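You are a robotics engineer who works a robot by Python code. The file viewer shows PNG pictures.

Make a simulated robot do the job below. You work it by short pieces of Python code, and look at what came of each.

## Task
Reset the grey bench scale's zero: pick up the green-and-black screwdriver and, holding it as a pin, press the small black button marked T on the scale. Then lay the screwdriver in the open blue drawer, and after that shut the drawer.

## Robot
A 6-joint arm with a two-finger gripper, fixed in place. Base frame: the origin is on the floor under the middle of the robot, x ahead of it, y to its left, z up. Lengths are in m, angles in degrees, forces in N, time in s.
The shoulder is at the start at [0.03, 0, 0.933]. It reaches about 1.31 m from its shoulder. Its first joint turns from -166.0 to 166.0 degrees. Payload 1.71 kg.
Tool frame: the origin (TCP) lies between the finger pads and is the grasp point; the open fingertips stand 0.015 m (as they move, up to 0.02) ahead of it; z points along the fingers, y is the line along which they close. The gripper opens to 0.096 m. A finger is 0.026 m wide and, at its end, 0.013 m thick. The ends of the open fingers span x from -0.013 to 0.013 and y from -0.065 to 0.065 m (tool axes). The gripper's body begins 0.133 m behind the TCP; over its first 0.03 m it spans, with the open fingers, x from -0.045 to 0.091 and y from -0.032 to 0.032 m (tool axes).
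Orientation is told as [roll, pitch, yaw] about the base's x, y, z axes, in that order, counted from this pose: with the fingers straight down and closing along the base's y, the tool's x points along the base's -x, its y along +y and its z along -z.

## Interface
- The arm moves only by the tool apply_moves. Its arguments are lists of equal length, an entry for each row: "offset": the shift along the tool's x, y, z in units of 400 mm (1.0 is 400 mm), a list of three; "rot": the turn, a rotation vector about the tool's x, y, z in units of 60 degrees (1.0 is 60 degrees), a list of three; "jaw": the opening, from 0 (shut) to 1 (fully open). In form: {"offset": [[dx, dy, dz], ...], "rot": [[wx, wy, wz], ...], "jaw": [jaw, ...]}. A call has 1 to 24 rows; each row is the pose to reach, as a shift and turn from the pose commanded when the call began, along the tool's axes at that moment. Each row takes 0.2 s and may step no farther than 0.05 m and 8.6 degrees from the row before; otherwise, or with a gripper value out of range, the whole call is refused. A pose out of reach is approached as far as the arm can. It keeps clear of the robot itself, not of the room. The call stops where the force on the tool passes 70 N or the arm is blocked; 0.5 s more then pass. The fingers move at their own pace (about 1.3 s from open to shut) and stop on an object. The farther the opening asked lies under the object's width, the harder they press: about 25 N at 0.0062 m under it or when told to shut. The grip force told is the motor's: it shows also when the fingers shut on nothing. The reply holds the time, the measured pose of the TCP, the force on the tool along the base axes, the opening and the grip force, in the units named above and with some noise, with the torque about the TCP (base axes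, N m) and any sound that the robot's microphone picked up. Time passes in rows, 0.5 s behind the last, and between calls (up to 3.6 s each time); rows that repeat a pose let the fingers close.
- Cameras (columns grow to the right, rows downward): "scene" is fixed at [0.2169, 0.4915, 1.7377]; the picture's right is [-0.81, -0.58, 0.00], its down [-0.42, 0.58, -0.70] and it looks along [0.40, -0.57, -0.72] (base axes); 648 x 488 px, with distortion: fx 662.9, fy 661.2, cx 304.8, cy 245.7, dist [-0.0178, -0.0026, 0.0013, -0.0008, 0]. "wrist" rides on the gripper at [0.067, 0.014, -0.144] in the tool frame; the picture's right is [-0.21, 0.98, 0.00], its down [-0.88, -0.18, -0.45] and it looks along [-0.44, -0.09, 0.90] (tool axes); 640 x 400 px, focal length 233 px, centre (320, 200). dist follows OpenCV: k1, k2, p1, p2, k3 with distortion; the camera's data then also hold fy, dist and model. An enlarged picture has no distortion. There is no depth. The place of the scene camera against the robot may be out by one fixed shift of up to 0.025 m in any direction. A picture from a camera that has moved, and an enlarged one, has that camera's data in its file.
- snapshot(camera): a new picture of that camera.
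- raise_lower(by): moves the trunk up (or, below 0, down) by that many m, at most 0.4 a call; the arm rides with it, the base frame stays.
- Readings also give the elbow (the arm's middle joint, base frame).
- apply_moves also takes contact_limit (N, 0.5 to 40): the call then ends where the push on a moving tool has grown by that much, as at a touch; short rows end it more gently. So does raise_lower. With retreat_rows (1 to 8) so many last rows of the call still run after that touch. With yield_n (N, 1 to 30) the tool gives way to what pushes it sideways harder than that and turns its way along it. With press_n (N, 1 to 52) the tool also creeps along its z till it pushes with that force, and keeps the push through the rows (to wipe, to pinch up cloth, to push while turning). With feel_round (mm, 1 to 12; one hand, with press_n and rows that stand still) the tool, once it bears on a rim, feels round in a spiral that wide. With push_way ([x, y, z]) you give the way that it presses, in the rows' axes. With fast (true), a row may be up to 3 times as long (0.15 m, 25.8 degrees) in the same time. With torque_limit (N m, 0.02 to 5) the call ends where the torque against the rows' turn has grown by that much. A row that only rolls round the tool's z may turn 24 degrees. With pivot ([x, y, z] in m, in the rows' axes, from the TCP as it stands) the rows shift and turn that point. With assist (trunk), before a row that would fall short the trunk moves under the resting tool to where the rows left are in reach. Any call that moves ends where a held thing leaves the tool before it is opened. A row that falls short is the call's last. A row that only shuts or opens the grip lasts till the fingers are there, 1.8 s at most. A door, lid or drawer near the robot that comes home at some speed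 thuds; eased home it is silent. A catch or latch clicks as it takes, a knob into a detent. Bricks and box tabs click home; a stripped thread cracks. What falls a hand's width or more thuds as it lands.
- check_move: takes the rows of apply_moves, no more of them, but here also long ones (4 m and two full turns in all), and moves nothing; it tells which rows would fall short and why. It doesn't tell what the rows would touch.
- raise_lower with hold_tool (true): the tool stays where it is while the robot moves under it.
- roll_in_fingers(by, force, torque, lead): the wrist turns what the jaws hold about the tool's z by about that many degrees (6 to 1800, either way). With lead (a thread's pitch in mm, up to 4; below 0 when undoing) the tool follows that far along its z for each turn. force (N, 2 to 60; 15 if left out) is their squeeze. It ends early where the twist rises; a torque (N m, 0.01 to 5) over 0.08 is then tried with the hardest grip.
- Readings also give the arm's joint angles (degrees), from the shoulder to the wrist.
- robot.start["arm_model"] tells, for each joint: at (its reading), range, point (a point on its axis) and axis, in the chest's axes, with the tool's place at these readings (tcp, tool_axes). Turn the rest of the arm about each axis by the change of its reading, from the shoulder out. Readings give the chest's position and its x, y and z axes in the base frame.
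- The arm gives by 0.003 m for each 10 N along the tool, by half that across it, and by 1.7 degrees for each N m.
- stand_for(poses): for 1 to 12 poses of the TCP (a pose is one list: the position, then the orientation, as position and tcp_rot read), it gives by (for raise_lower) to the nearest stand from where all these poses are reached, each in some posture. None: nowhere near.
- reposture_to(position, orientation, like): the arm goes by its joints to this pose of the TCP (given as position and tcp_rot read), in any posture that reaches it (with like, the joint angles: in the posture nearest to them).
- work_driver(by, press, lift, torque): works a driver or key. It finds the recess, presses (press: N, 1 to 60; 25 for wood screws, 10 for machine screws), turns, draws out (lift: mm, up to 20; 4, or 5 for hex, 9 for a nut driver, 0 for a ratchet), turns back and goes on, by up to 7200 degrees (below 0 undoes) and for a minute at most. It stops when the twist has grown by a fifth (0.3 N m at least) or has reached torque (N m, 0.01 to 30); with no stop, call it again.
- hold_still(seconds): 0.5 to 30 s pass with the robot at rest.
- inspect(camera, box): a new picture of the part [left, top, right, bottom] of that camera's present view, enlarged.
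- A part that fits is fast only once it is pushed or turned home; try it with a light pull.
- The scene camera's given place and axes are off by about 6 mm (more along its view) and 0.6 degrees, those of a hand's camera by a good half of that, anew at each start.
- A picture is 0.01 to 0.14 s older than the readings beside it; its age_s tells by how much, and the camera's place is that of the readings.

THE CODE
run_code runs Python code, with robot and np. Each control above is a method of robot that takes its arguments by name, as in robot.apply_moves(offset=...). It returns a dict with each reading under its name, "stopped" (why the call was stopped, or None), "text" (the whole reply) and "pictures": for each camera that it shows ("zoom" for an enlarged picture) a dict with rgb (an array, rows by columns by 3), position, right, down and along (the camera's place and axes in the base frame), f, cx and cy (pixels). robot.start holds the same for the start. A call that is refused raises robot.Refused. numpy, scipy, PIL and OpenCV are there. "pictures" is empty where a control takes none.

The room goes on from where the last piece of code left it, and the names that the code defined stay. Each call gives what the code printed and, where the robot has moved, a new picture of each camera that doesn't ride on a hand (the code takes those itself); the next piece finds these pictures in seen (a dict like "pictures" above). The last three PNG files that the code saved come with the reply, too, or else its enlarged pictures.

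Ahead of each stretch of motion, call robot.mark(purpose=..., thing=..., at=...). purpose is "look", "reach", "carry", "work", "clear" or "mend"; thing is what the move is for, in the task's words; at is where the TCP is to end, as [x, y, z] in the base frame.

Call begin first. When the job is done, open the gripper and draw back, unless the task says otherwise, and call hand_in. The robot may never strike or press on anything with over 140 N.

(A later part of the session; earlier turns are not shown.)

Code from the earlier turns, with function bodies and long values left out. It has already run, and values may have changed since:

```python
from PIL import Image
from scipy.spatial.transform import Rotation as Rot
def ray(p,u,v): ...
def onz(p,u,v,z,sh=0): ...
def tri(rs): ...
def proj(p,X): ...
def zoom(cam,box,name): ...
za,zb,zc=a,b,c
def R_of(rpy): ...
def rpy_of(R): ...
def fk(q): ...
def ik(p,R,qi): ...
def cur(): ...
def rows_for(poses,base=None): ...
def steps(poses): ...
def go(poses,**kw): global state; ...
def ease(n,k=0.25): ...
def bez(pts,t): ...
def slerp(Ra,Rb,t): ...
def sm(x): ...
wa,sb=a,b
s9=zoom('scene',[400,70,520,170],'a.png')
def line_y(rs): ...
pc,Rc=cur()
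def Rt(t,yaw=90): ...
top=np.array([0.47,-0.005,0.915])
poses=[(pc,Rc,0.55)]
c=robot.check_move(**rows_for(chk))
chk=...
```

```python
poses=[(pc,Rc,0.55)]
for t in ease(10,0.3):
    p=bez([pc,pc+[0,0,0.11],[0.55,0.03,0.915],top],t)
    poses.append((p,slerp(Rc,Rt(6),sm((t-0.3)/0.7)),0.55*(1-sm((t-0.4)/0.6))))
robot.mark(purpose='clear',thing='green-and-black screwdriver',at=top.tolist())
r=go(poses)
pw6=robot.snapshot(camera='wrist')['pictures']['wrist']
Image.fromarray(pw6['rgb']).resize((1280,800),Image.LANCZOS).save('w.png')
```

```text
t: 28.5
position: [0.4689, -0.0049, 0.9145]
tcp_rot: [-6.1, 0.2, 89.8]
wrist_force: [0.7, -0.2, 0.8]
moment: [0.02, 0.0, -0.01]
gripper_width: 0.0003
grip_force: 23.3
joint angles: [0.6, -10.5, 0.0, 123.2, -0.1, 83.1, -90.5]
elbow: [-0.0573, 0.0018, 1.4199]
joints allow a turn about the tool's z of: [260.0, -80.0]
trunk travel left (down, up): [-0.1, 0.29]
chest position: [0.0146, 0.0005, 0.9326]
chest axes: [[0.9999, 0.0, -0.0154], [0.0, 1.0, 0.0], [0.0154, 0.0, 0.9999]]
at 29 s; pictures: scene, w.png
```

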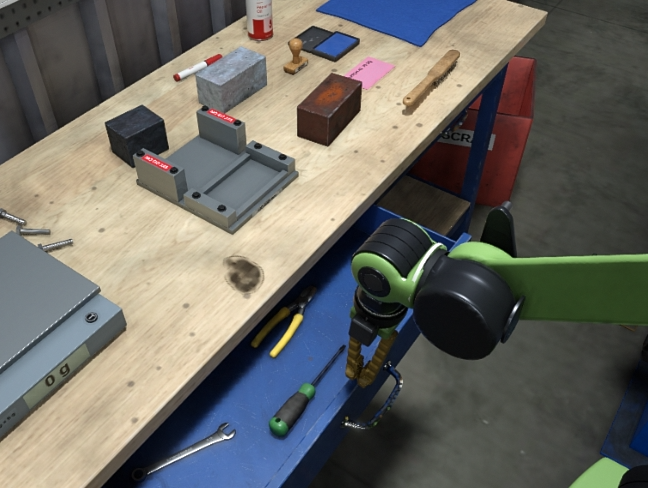

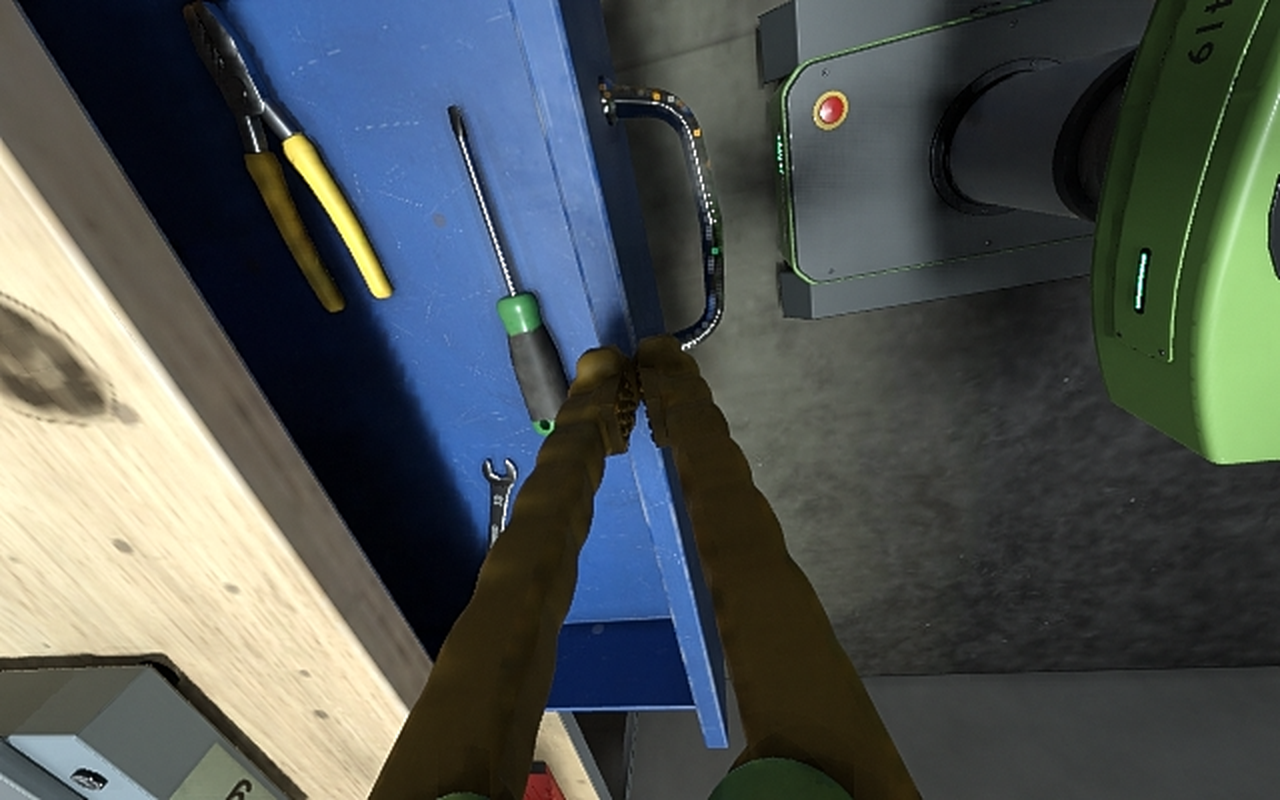

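```python
print('handle',tri([ray(pw6,354,101),ray(za,400,305)]),tri([ray(pw6,304,51),ray(za,393,145)]),onz(pw6,361,101,0.797))
pc,Rc=cur();ph=np.array([0.398,-0.04,0.794])
poses=[(bez([pc,[0.40,-0.03,0.915],[0.38,-0.04,0.85],ph],t),slerp(Rc,Rt(8),t),0.0) for t in ease(9,0.33)]
for p,_,_ in poses: print(p)
print(steps(poses));c=robot.check_move(**rows_for(poses));print(c['text'])
if 'every row' in c['text']:
    robot.mark(purpose='reach',thing='blue drawer',at=ph.tolist())
    r=go(poses)
    pw7=robot.snapshot(camera='wrist')['pictures']['wrist']
    Image.fromarray(pw7['rgb']).resize((1280,800),Image.LANCZOS).save('w.png')
    s11=zoom('scene',[320,330,480,450],'a.png')
```

```text
handle (array([ 0.4352, -0.0505,  0.7793]), [0.0014, 0.0014]) (array([ 0.474 , -0.1054,  0.7947]), [0.003, 0.003]) [ 0.4299 -0.05    0.797 ]
[ 0.4632 -0.007   0.9144]
[ 0.4476 -0.0128  0.9123]
[ 0.4261 -0.021   0.9037]
[ 0.4074 -0.0288  0.8863]
[ 0.3961 -0.0344  0.8634]
[ 0.3918 -0.038   0.8367]
[ 0.3934 -0.0396  0.813 ]
[ 0.3966 -0.04    0.7987]
[ 0.398 -0.04   0.794]
(np.float64(0.0272), np.float64(0.32))
every row is in reach
t: 30.7
position: [0.3998, -0.0384, 0.7952]
tcp_rot: [-7.6, 0.0, 90.0]
wrist_force: [-0.2, -0.6, 0.6]
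moment: [0.03, 0.03, 0.02]
gripper_width: 0.0003
grip_force: 23.8
joint angles: [6.9, -4.3, 0.0, 145.7, 1.1, 81.5, -96.9]
elbow: [-0.0063, 0.0056, 1.429]
joints allow a turn about the tool's z of: [260.0, -70.0]
trunk travel left (down, up): [-0.1, 0.29]
chest position: [0.0148, 0.0005, 0.9326]
chest axes: [[0.9999, 0.0, -0.0156], [0.0, 1.0, 0.0], [0.0156, 0.0, 0.9999]]
at 31 s; pictures: scene, w.png, a.png
```

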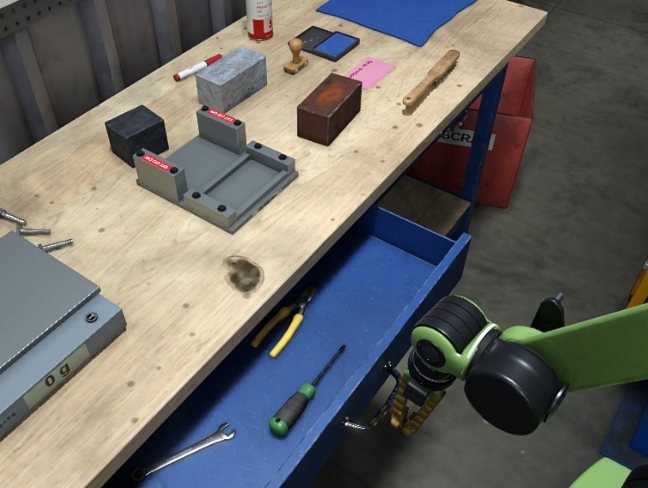

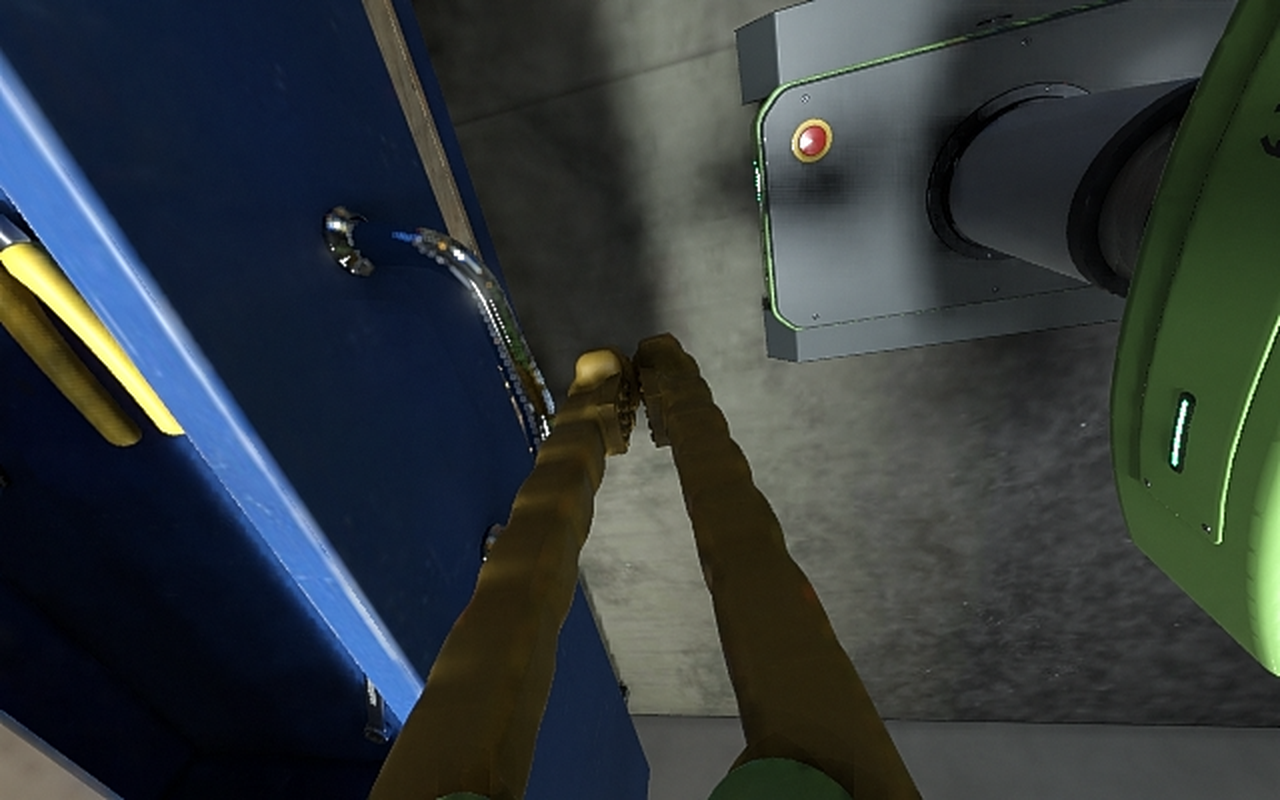

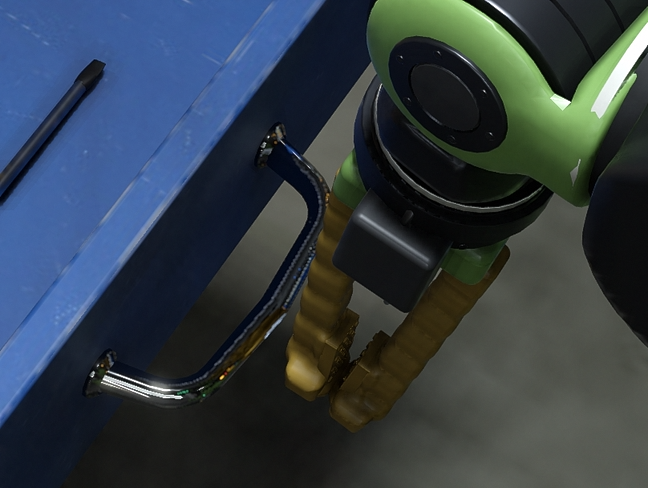

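```python
pc,Rc=cur()
poses=[]
for t in ease(18,0.3):
    x=pc[0]+(0.625-pc[0])*t
    tl=7.6+(33-7.6)*np.clip((x-0.415)/(0.61-0.415),0,1)
    poses.append((np.array([x,-0.039,0.7975-0.024*np.sin(np.radians(tl))]),Rt(tl),0.0))
print(steps(poses));c=robot.check_move(**rows_for(poses));print(c['text'])
if 'every row' in c['text']:
    robot.mark(purpose='work',thing='blue drawer',at=[0.662,-0.039,0.784])
    r=go(poses)
    pw8=robot.snapshot(camera='wrist')['pictures']['wrist']
    Image.fromarray(pw8['rgb']).resize((1280,800),Image.LANCZOS).save('w.png')
    s12=zoom('scene',[180,180,460,420],'a.png')
```

```text
(np.float64(0.0179), np.float64(2.32))
every row is in reach
t: 34.8
position: [0.6252, -0.0387, 0.7853]
tcp_rot: [-33.0, -0.3, 90.0]
wrist_force: [-3.9, 1.5, -3.7]
moment: [-0.02, 0.03, -0.03]
gripper_width: 0.0003
grip_force: 23.4
joint angles: [5.1, 15.6, 0.0, 152.9, 3.5, 56.2, -96.0]
elbow: [0.163, -0.0123, 1.4149]
joints allow a turn about the tool's z of: [260.0, -70.0]
trunk travel left (down, up): [-0.1, 0.29]
chest position: [0.0148, 0.0005, 0.9326]
chest axes: [[0.9999, 0.0, -0.0157], [0.0, 1.0, 0.0], [0.0157, 0.0, 0.9999]]
at 35 s; pictures: scene, w.png, a.png
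```

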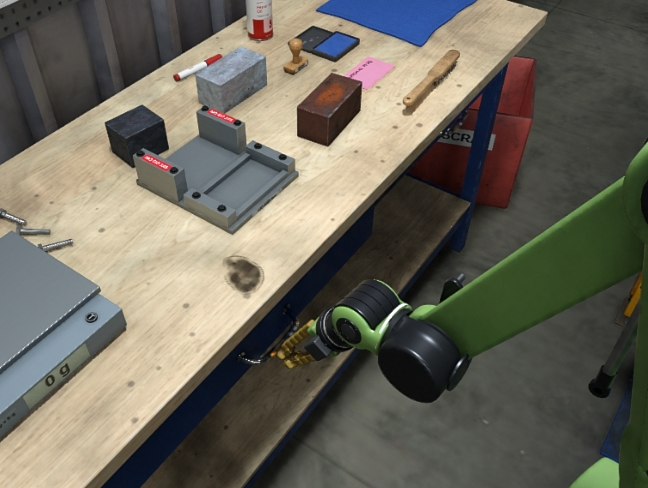

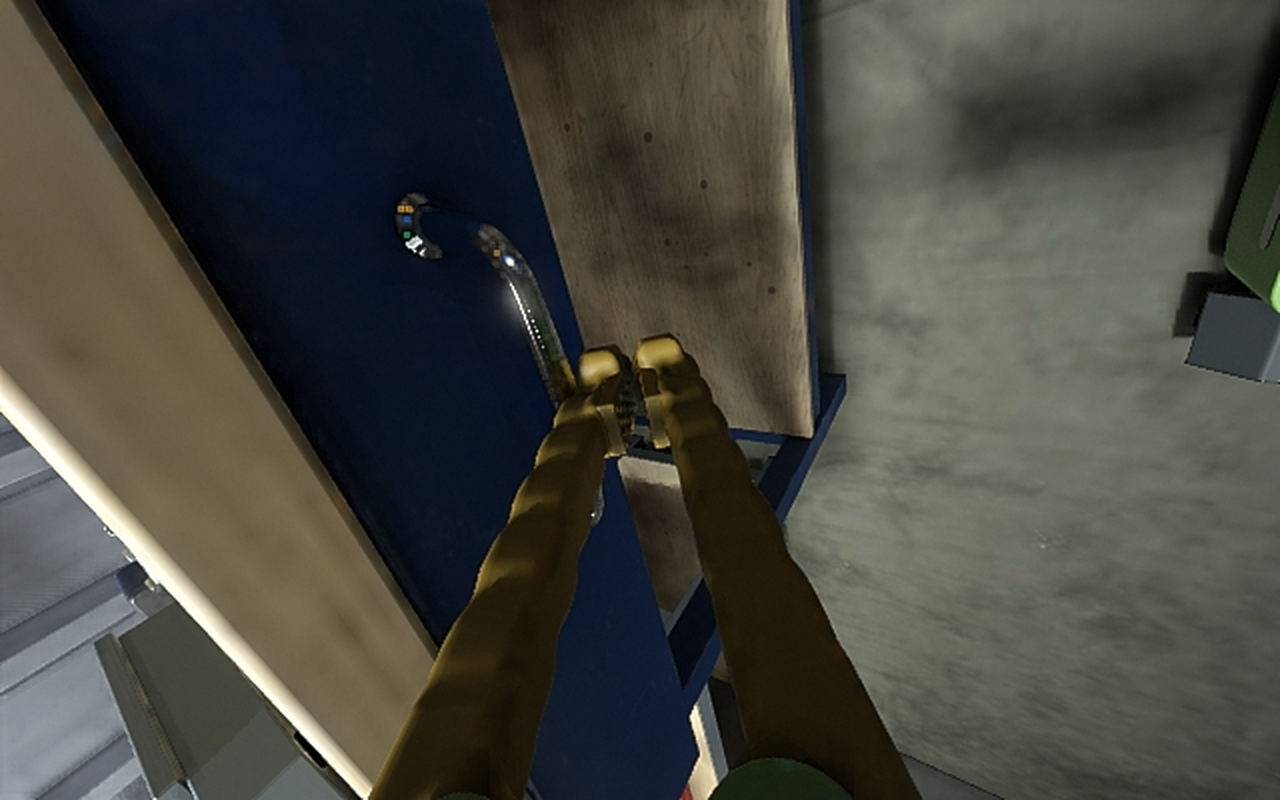

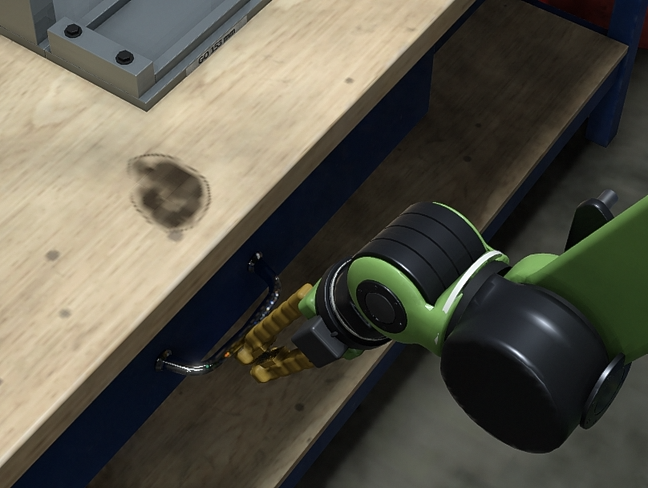

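```python
print('handle base now',onz(s12,256,263,0.796),onz(s12,163,359,0.796))
pc,Rc=cur()
dx=np.cumsum([0.003]+[0.0045]*5+[0.003]*2+[0.002]*10)
poses=[]
for d_ in dx:
    tl=33+4*min(1,d_/0.025)
    poses.append((np.array([pc[0]+d_,-0.039,0.7975-0.024*np.sin(np.radians(tl))]),Rt(tl),0.0))
print(poses[-1][0],steps(poses));c=robot.check_move(**rows_for(poses));print(c['text'])
if 'every row' in c['text']:
    r=go(poses,contact_limit=14)
    pw9=robot.snapshot(camera='wrist')['pictures']['wrist']
    Image.fromarray(pw9['rgb']).resize((1280,800),Image.LANCZOS).save('w.png')
    s13=zoom('scene',[180,180,460,420],'a.png')
```

```text
handle base now [ 0.6809 -0.1041  0.796 ] [0.6834 0.0241 0.796 ]
[ 0.6767 -0.039   0.7831] (np.float64(0.0045), np.float64(0.72))
every row is in reach
t: 38.7
position: [0.6666, -0.039, 0.7828]
tcp_rot: [-37.5, 0.1, 90.0]
wrist_force: [-3.0, 0.0, 1.1]
moment: [0.0, -0.03, -0.04]
gripper_width: 0.0003
grip_force: 23.3
joint angles: [4.7, 19.2, 0.0, 153.6, 3.5, 51.8, -95.9]
elbow: [0.1911, -0.0141, 1.4047]
joints allow a turn about the tool's z of: [260.0, -70.0]
trunk travel left (down, up): [-0.1, 0.29]
chest position: [0.0148, 0.0005, 0.9326]
chest axes: [[0.9999, 0.0, -0.0156], [0.0, 1.0, 0.0], [0.0156, 0.0, 0.9999]]
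heard: click
stopped in row 17: the force on the tool changed by as much as was asked; the commanded pose now lies on the row's line, as far along as the tool got
at 39 s; pictures: scene, w.png, a.png
```

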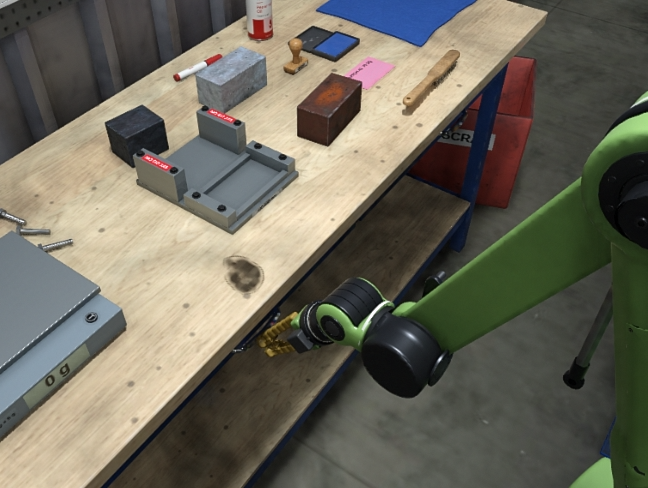

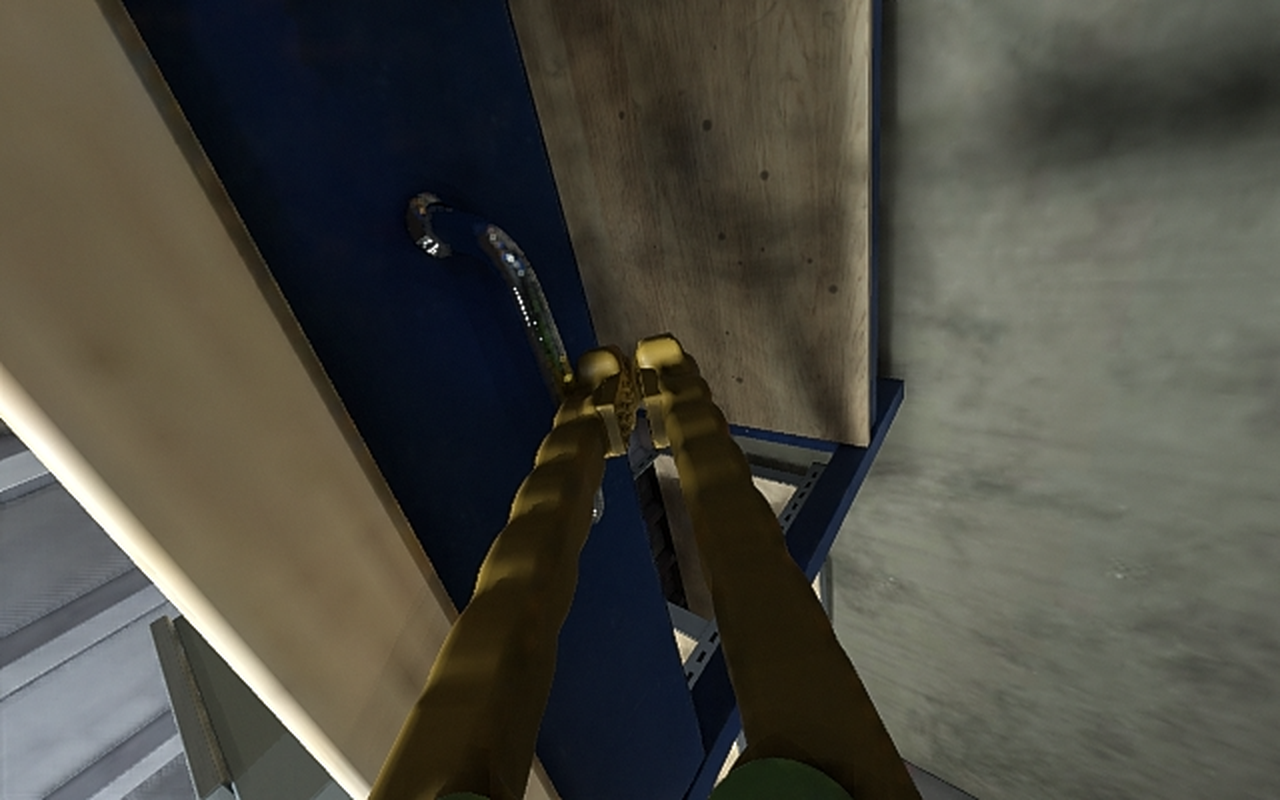

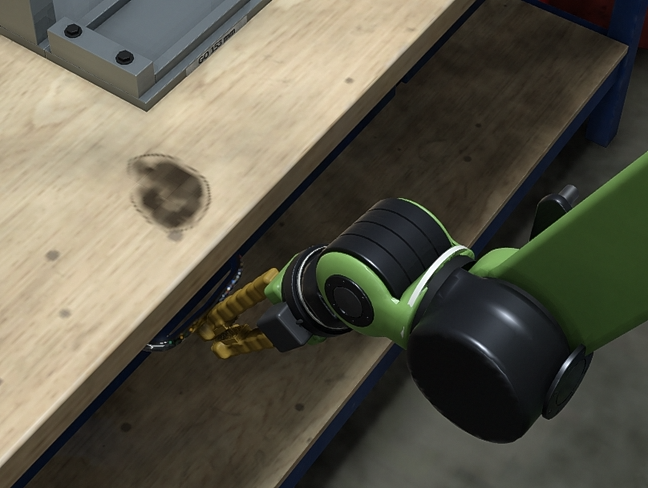

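```python
pc,Rc=cur();pe=np.array([0.52,-0.04,0.95])
poses=[(bez([pc,[0.57,-0.04,0.81],[0.52,-0.04,0.87],pe],t),slerp(Rc,Rt(15),t),float(sm((t-0.2)/0.5))) for t in ease(11,0.33)]
print(steps(poses));c=robot.check_move(**rows_for(poses));print(c['text'])
if 'every row' in c['text']:
    robot.mark(purpose='clear',thing='blue drawer',at=pe.tolist())
    r=go(poses)
    pw10=robot.snapshot(camera='wrist')['pictures']['wrist']
    Image.fromarray(pw10['rgb']).resize((1280,800),Image.LANCZOS).save('w.png')
    s14=zoom('scene',[180,180,460,420],'a.png')
    s15=zoom('scene',[0,290,140,420],'b.png')
```

```text
(np.float64(0.0334), np.float64(3.04))
every row is in reach
t: 41.3
position: [0.5213, -0.0401, 0.9513]
tcp_rot: [-15.0, 0.3, 90.1]
wrist_force: [1.1, 0.0, -0.2]
moment: [-0.03, -0.01, 0.03]
gripper_width: 0.0958
grip_force: 0.0
joint angles: [5.4, -11.0, 0.0, 118.6, 1.3, 74.2, -95.6]
elbow: [-0.0621, 0.0115, 1.4237]
joints allow a turn about the tool's z of: [260.0, -70.0]
trunk travel left (down, up): [-0.1, 0.29]
chest position: [0.0147, 0.0005, 0.9326]
chest axes: [[0.9999, 0.0, -0.0156], [0.0, 1.0, -0.0001], [0.0156, 0.0001, 0.9999]]
at 41 s; pictures: scene, w.png, a.png, b.png
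```

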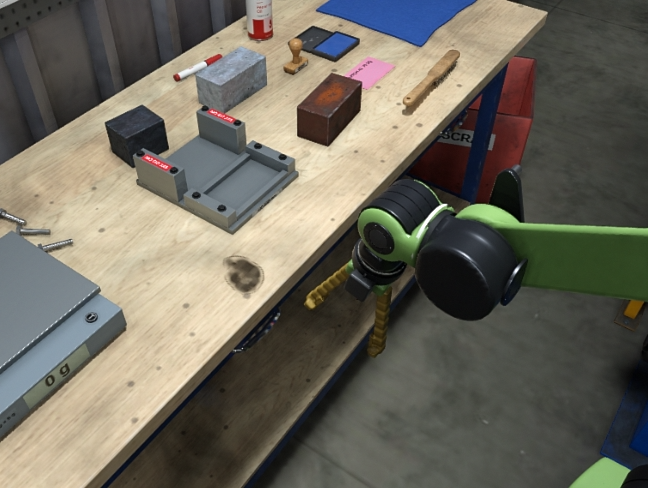

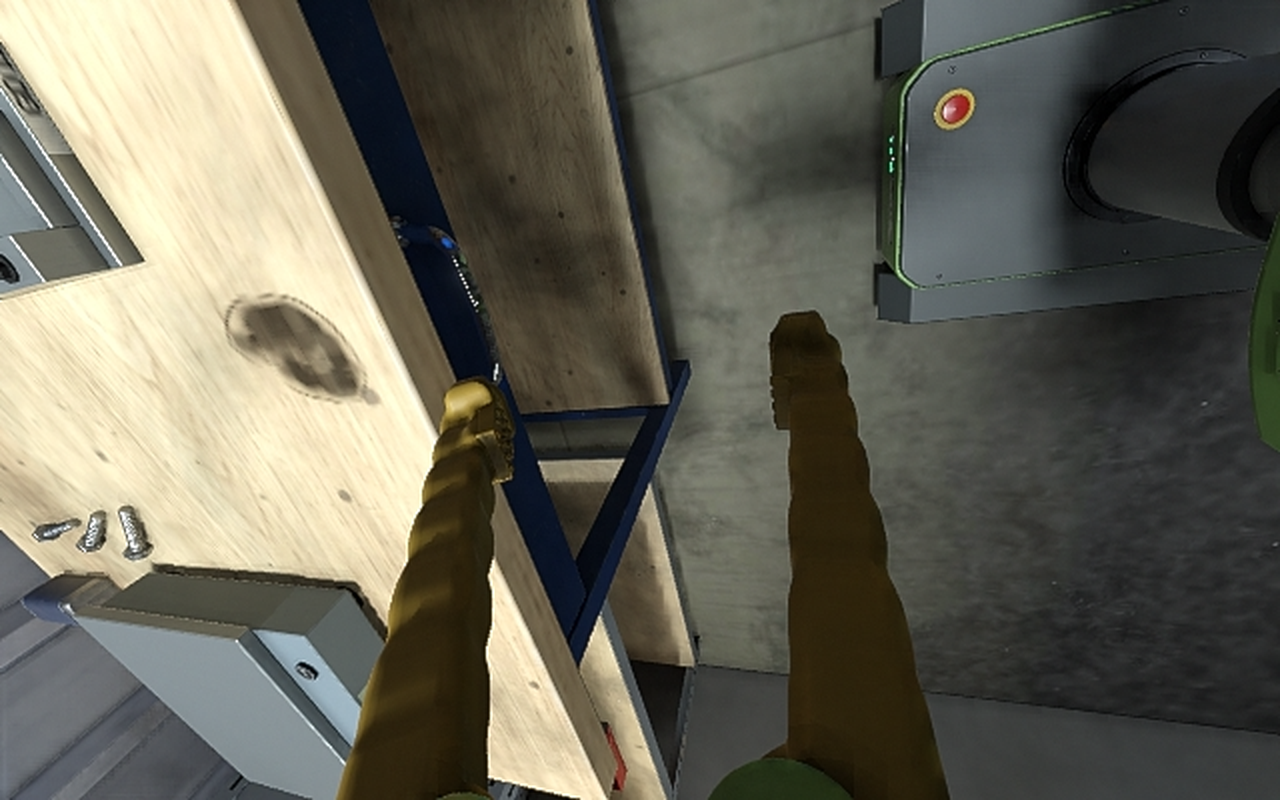

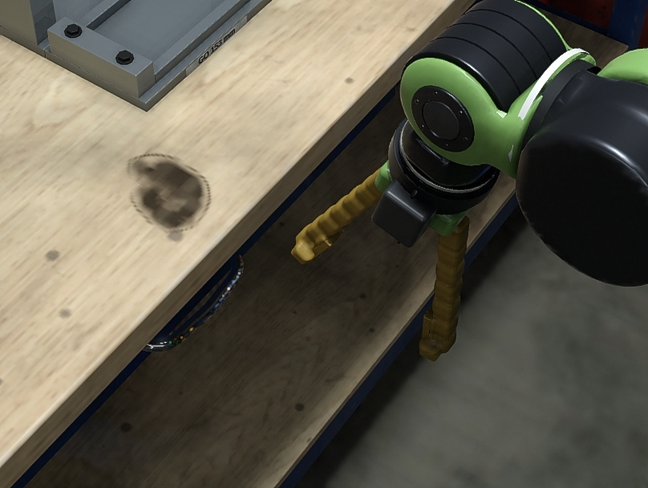

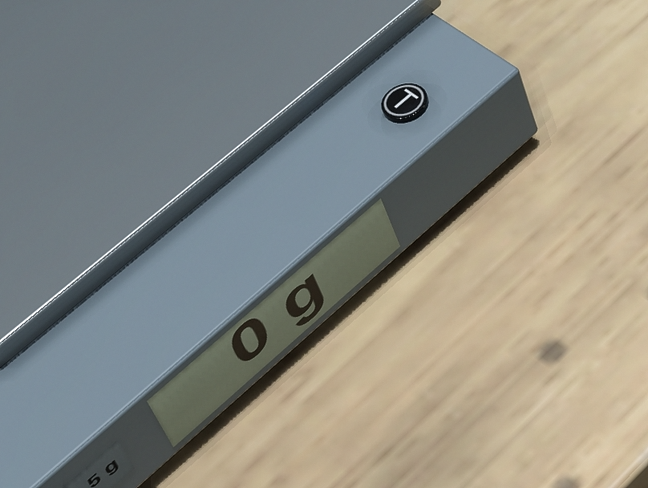

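Request:
hand_in()

```text
Handed in.
```

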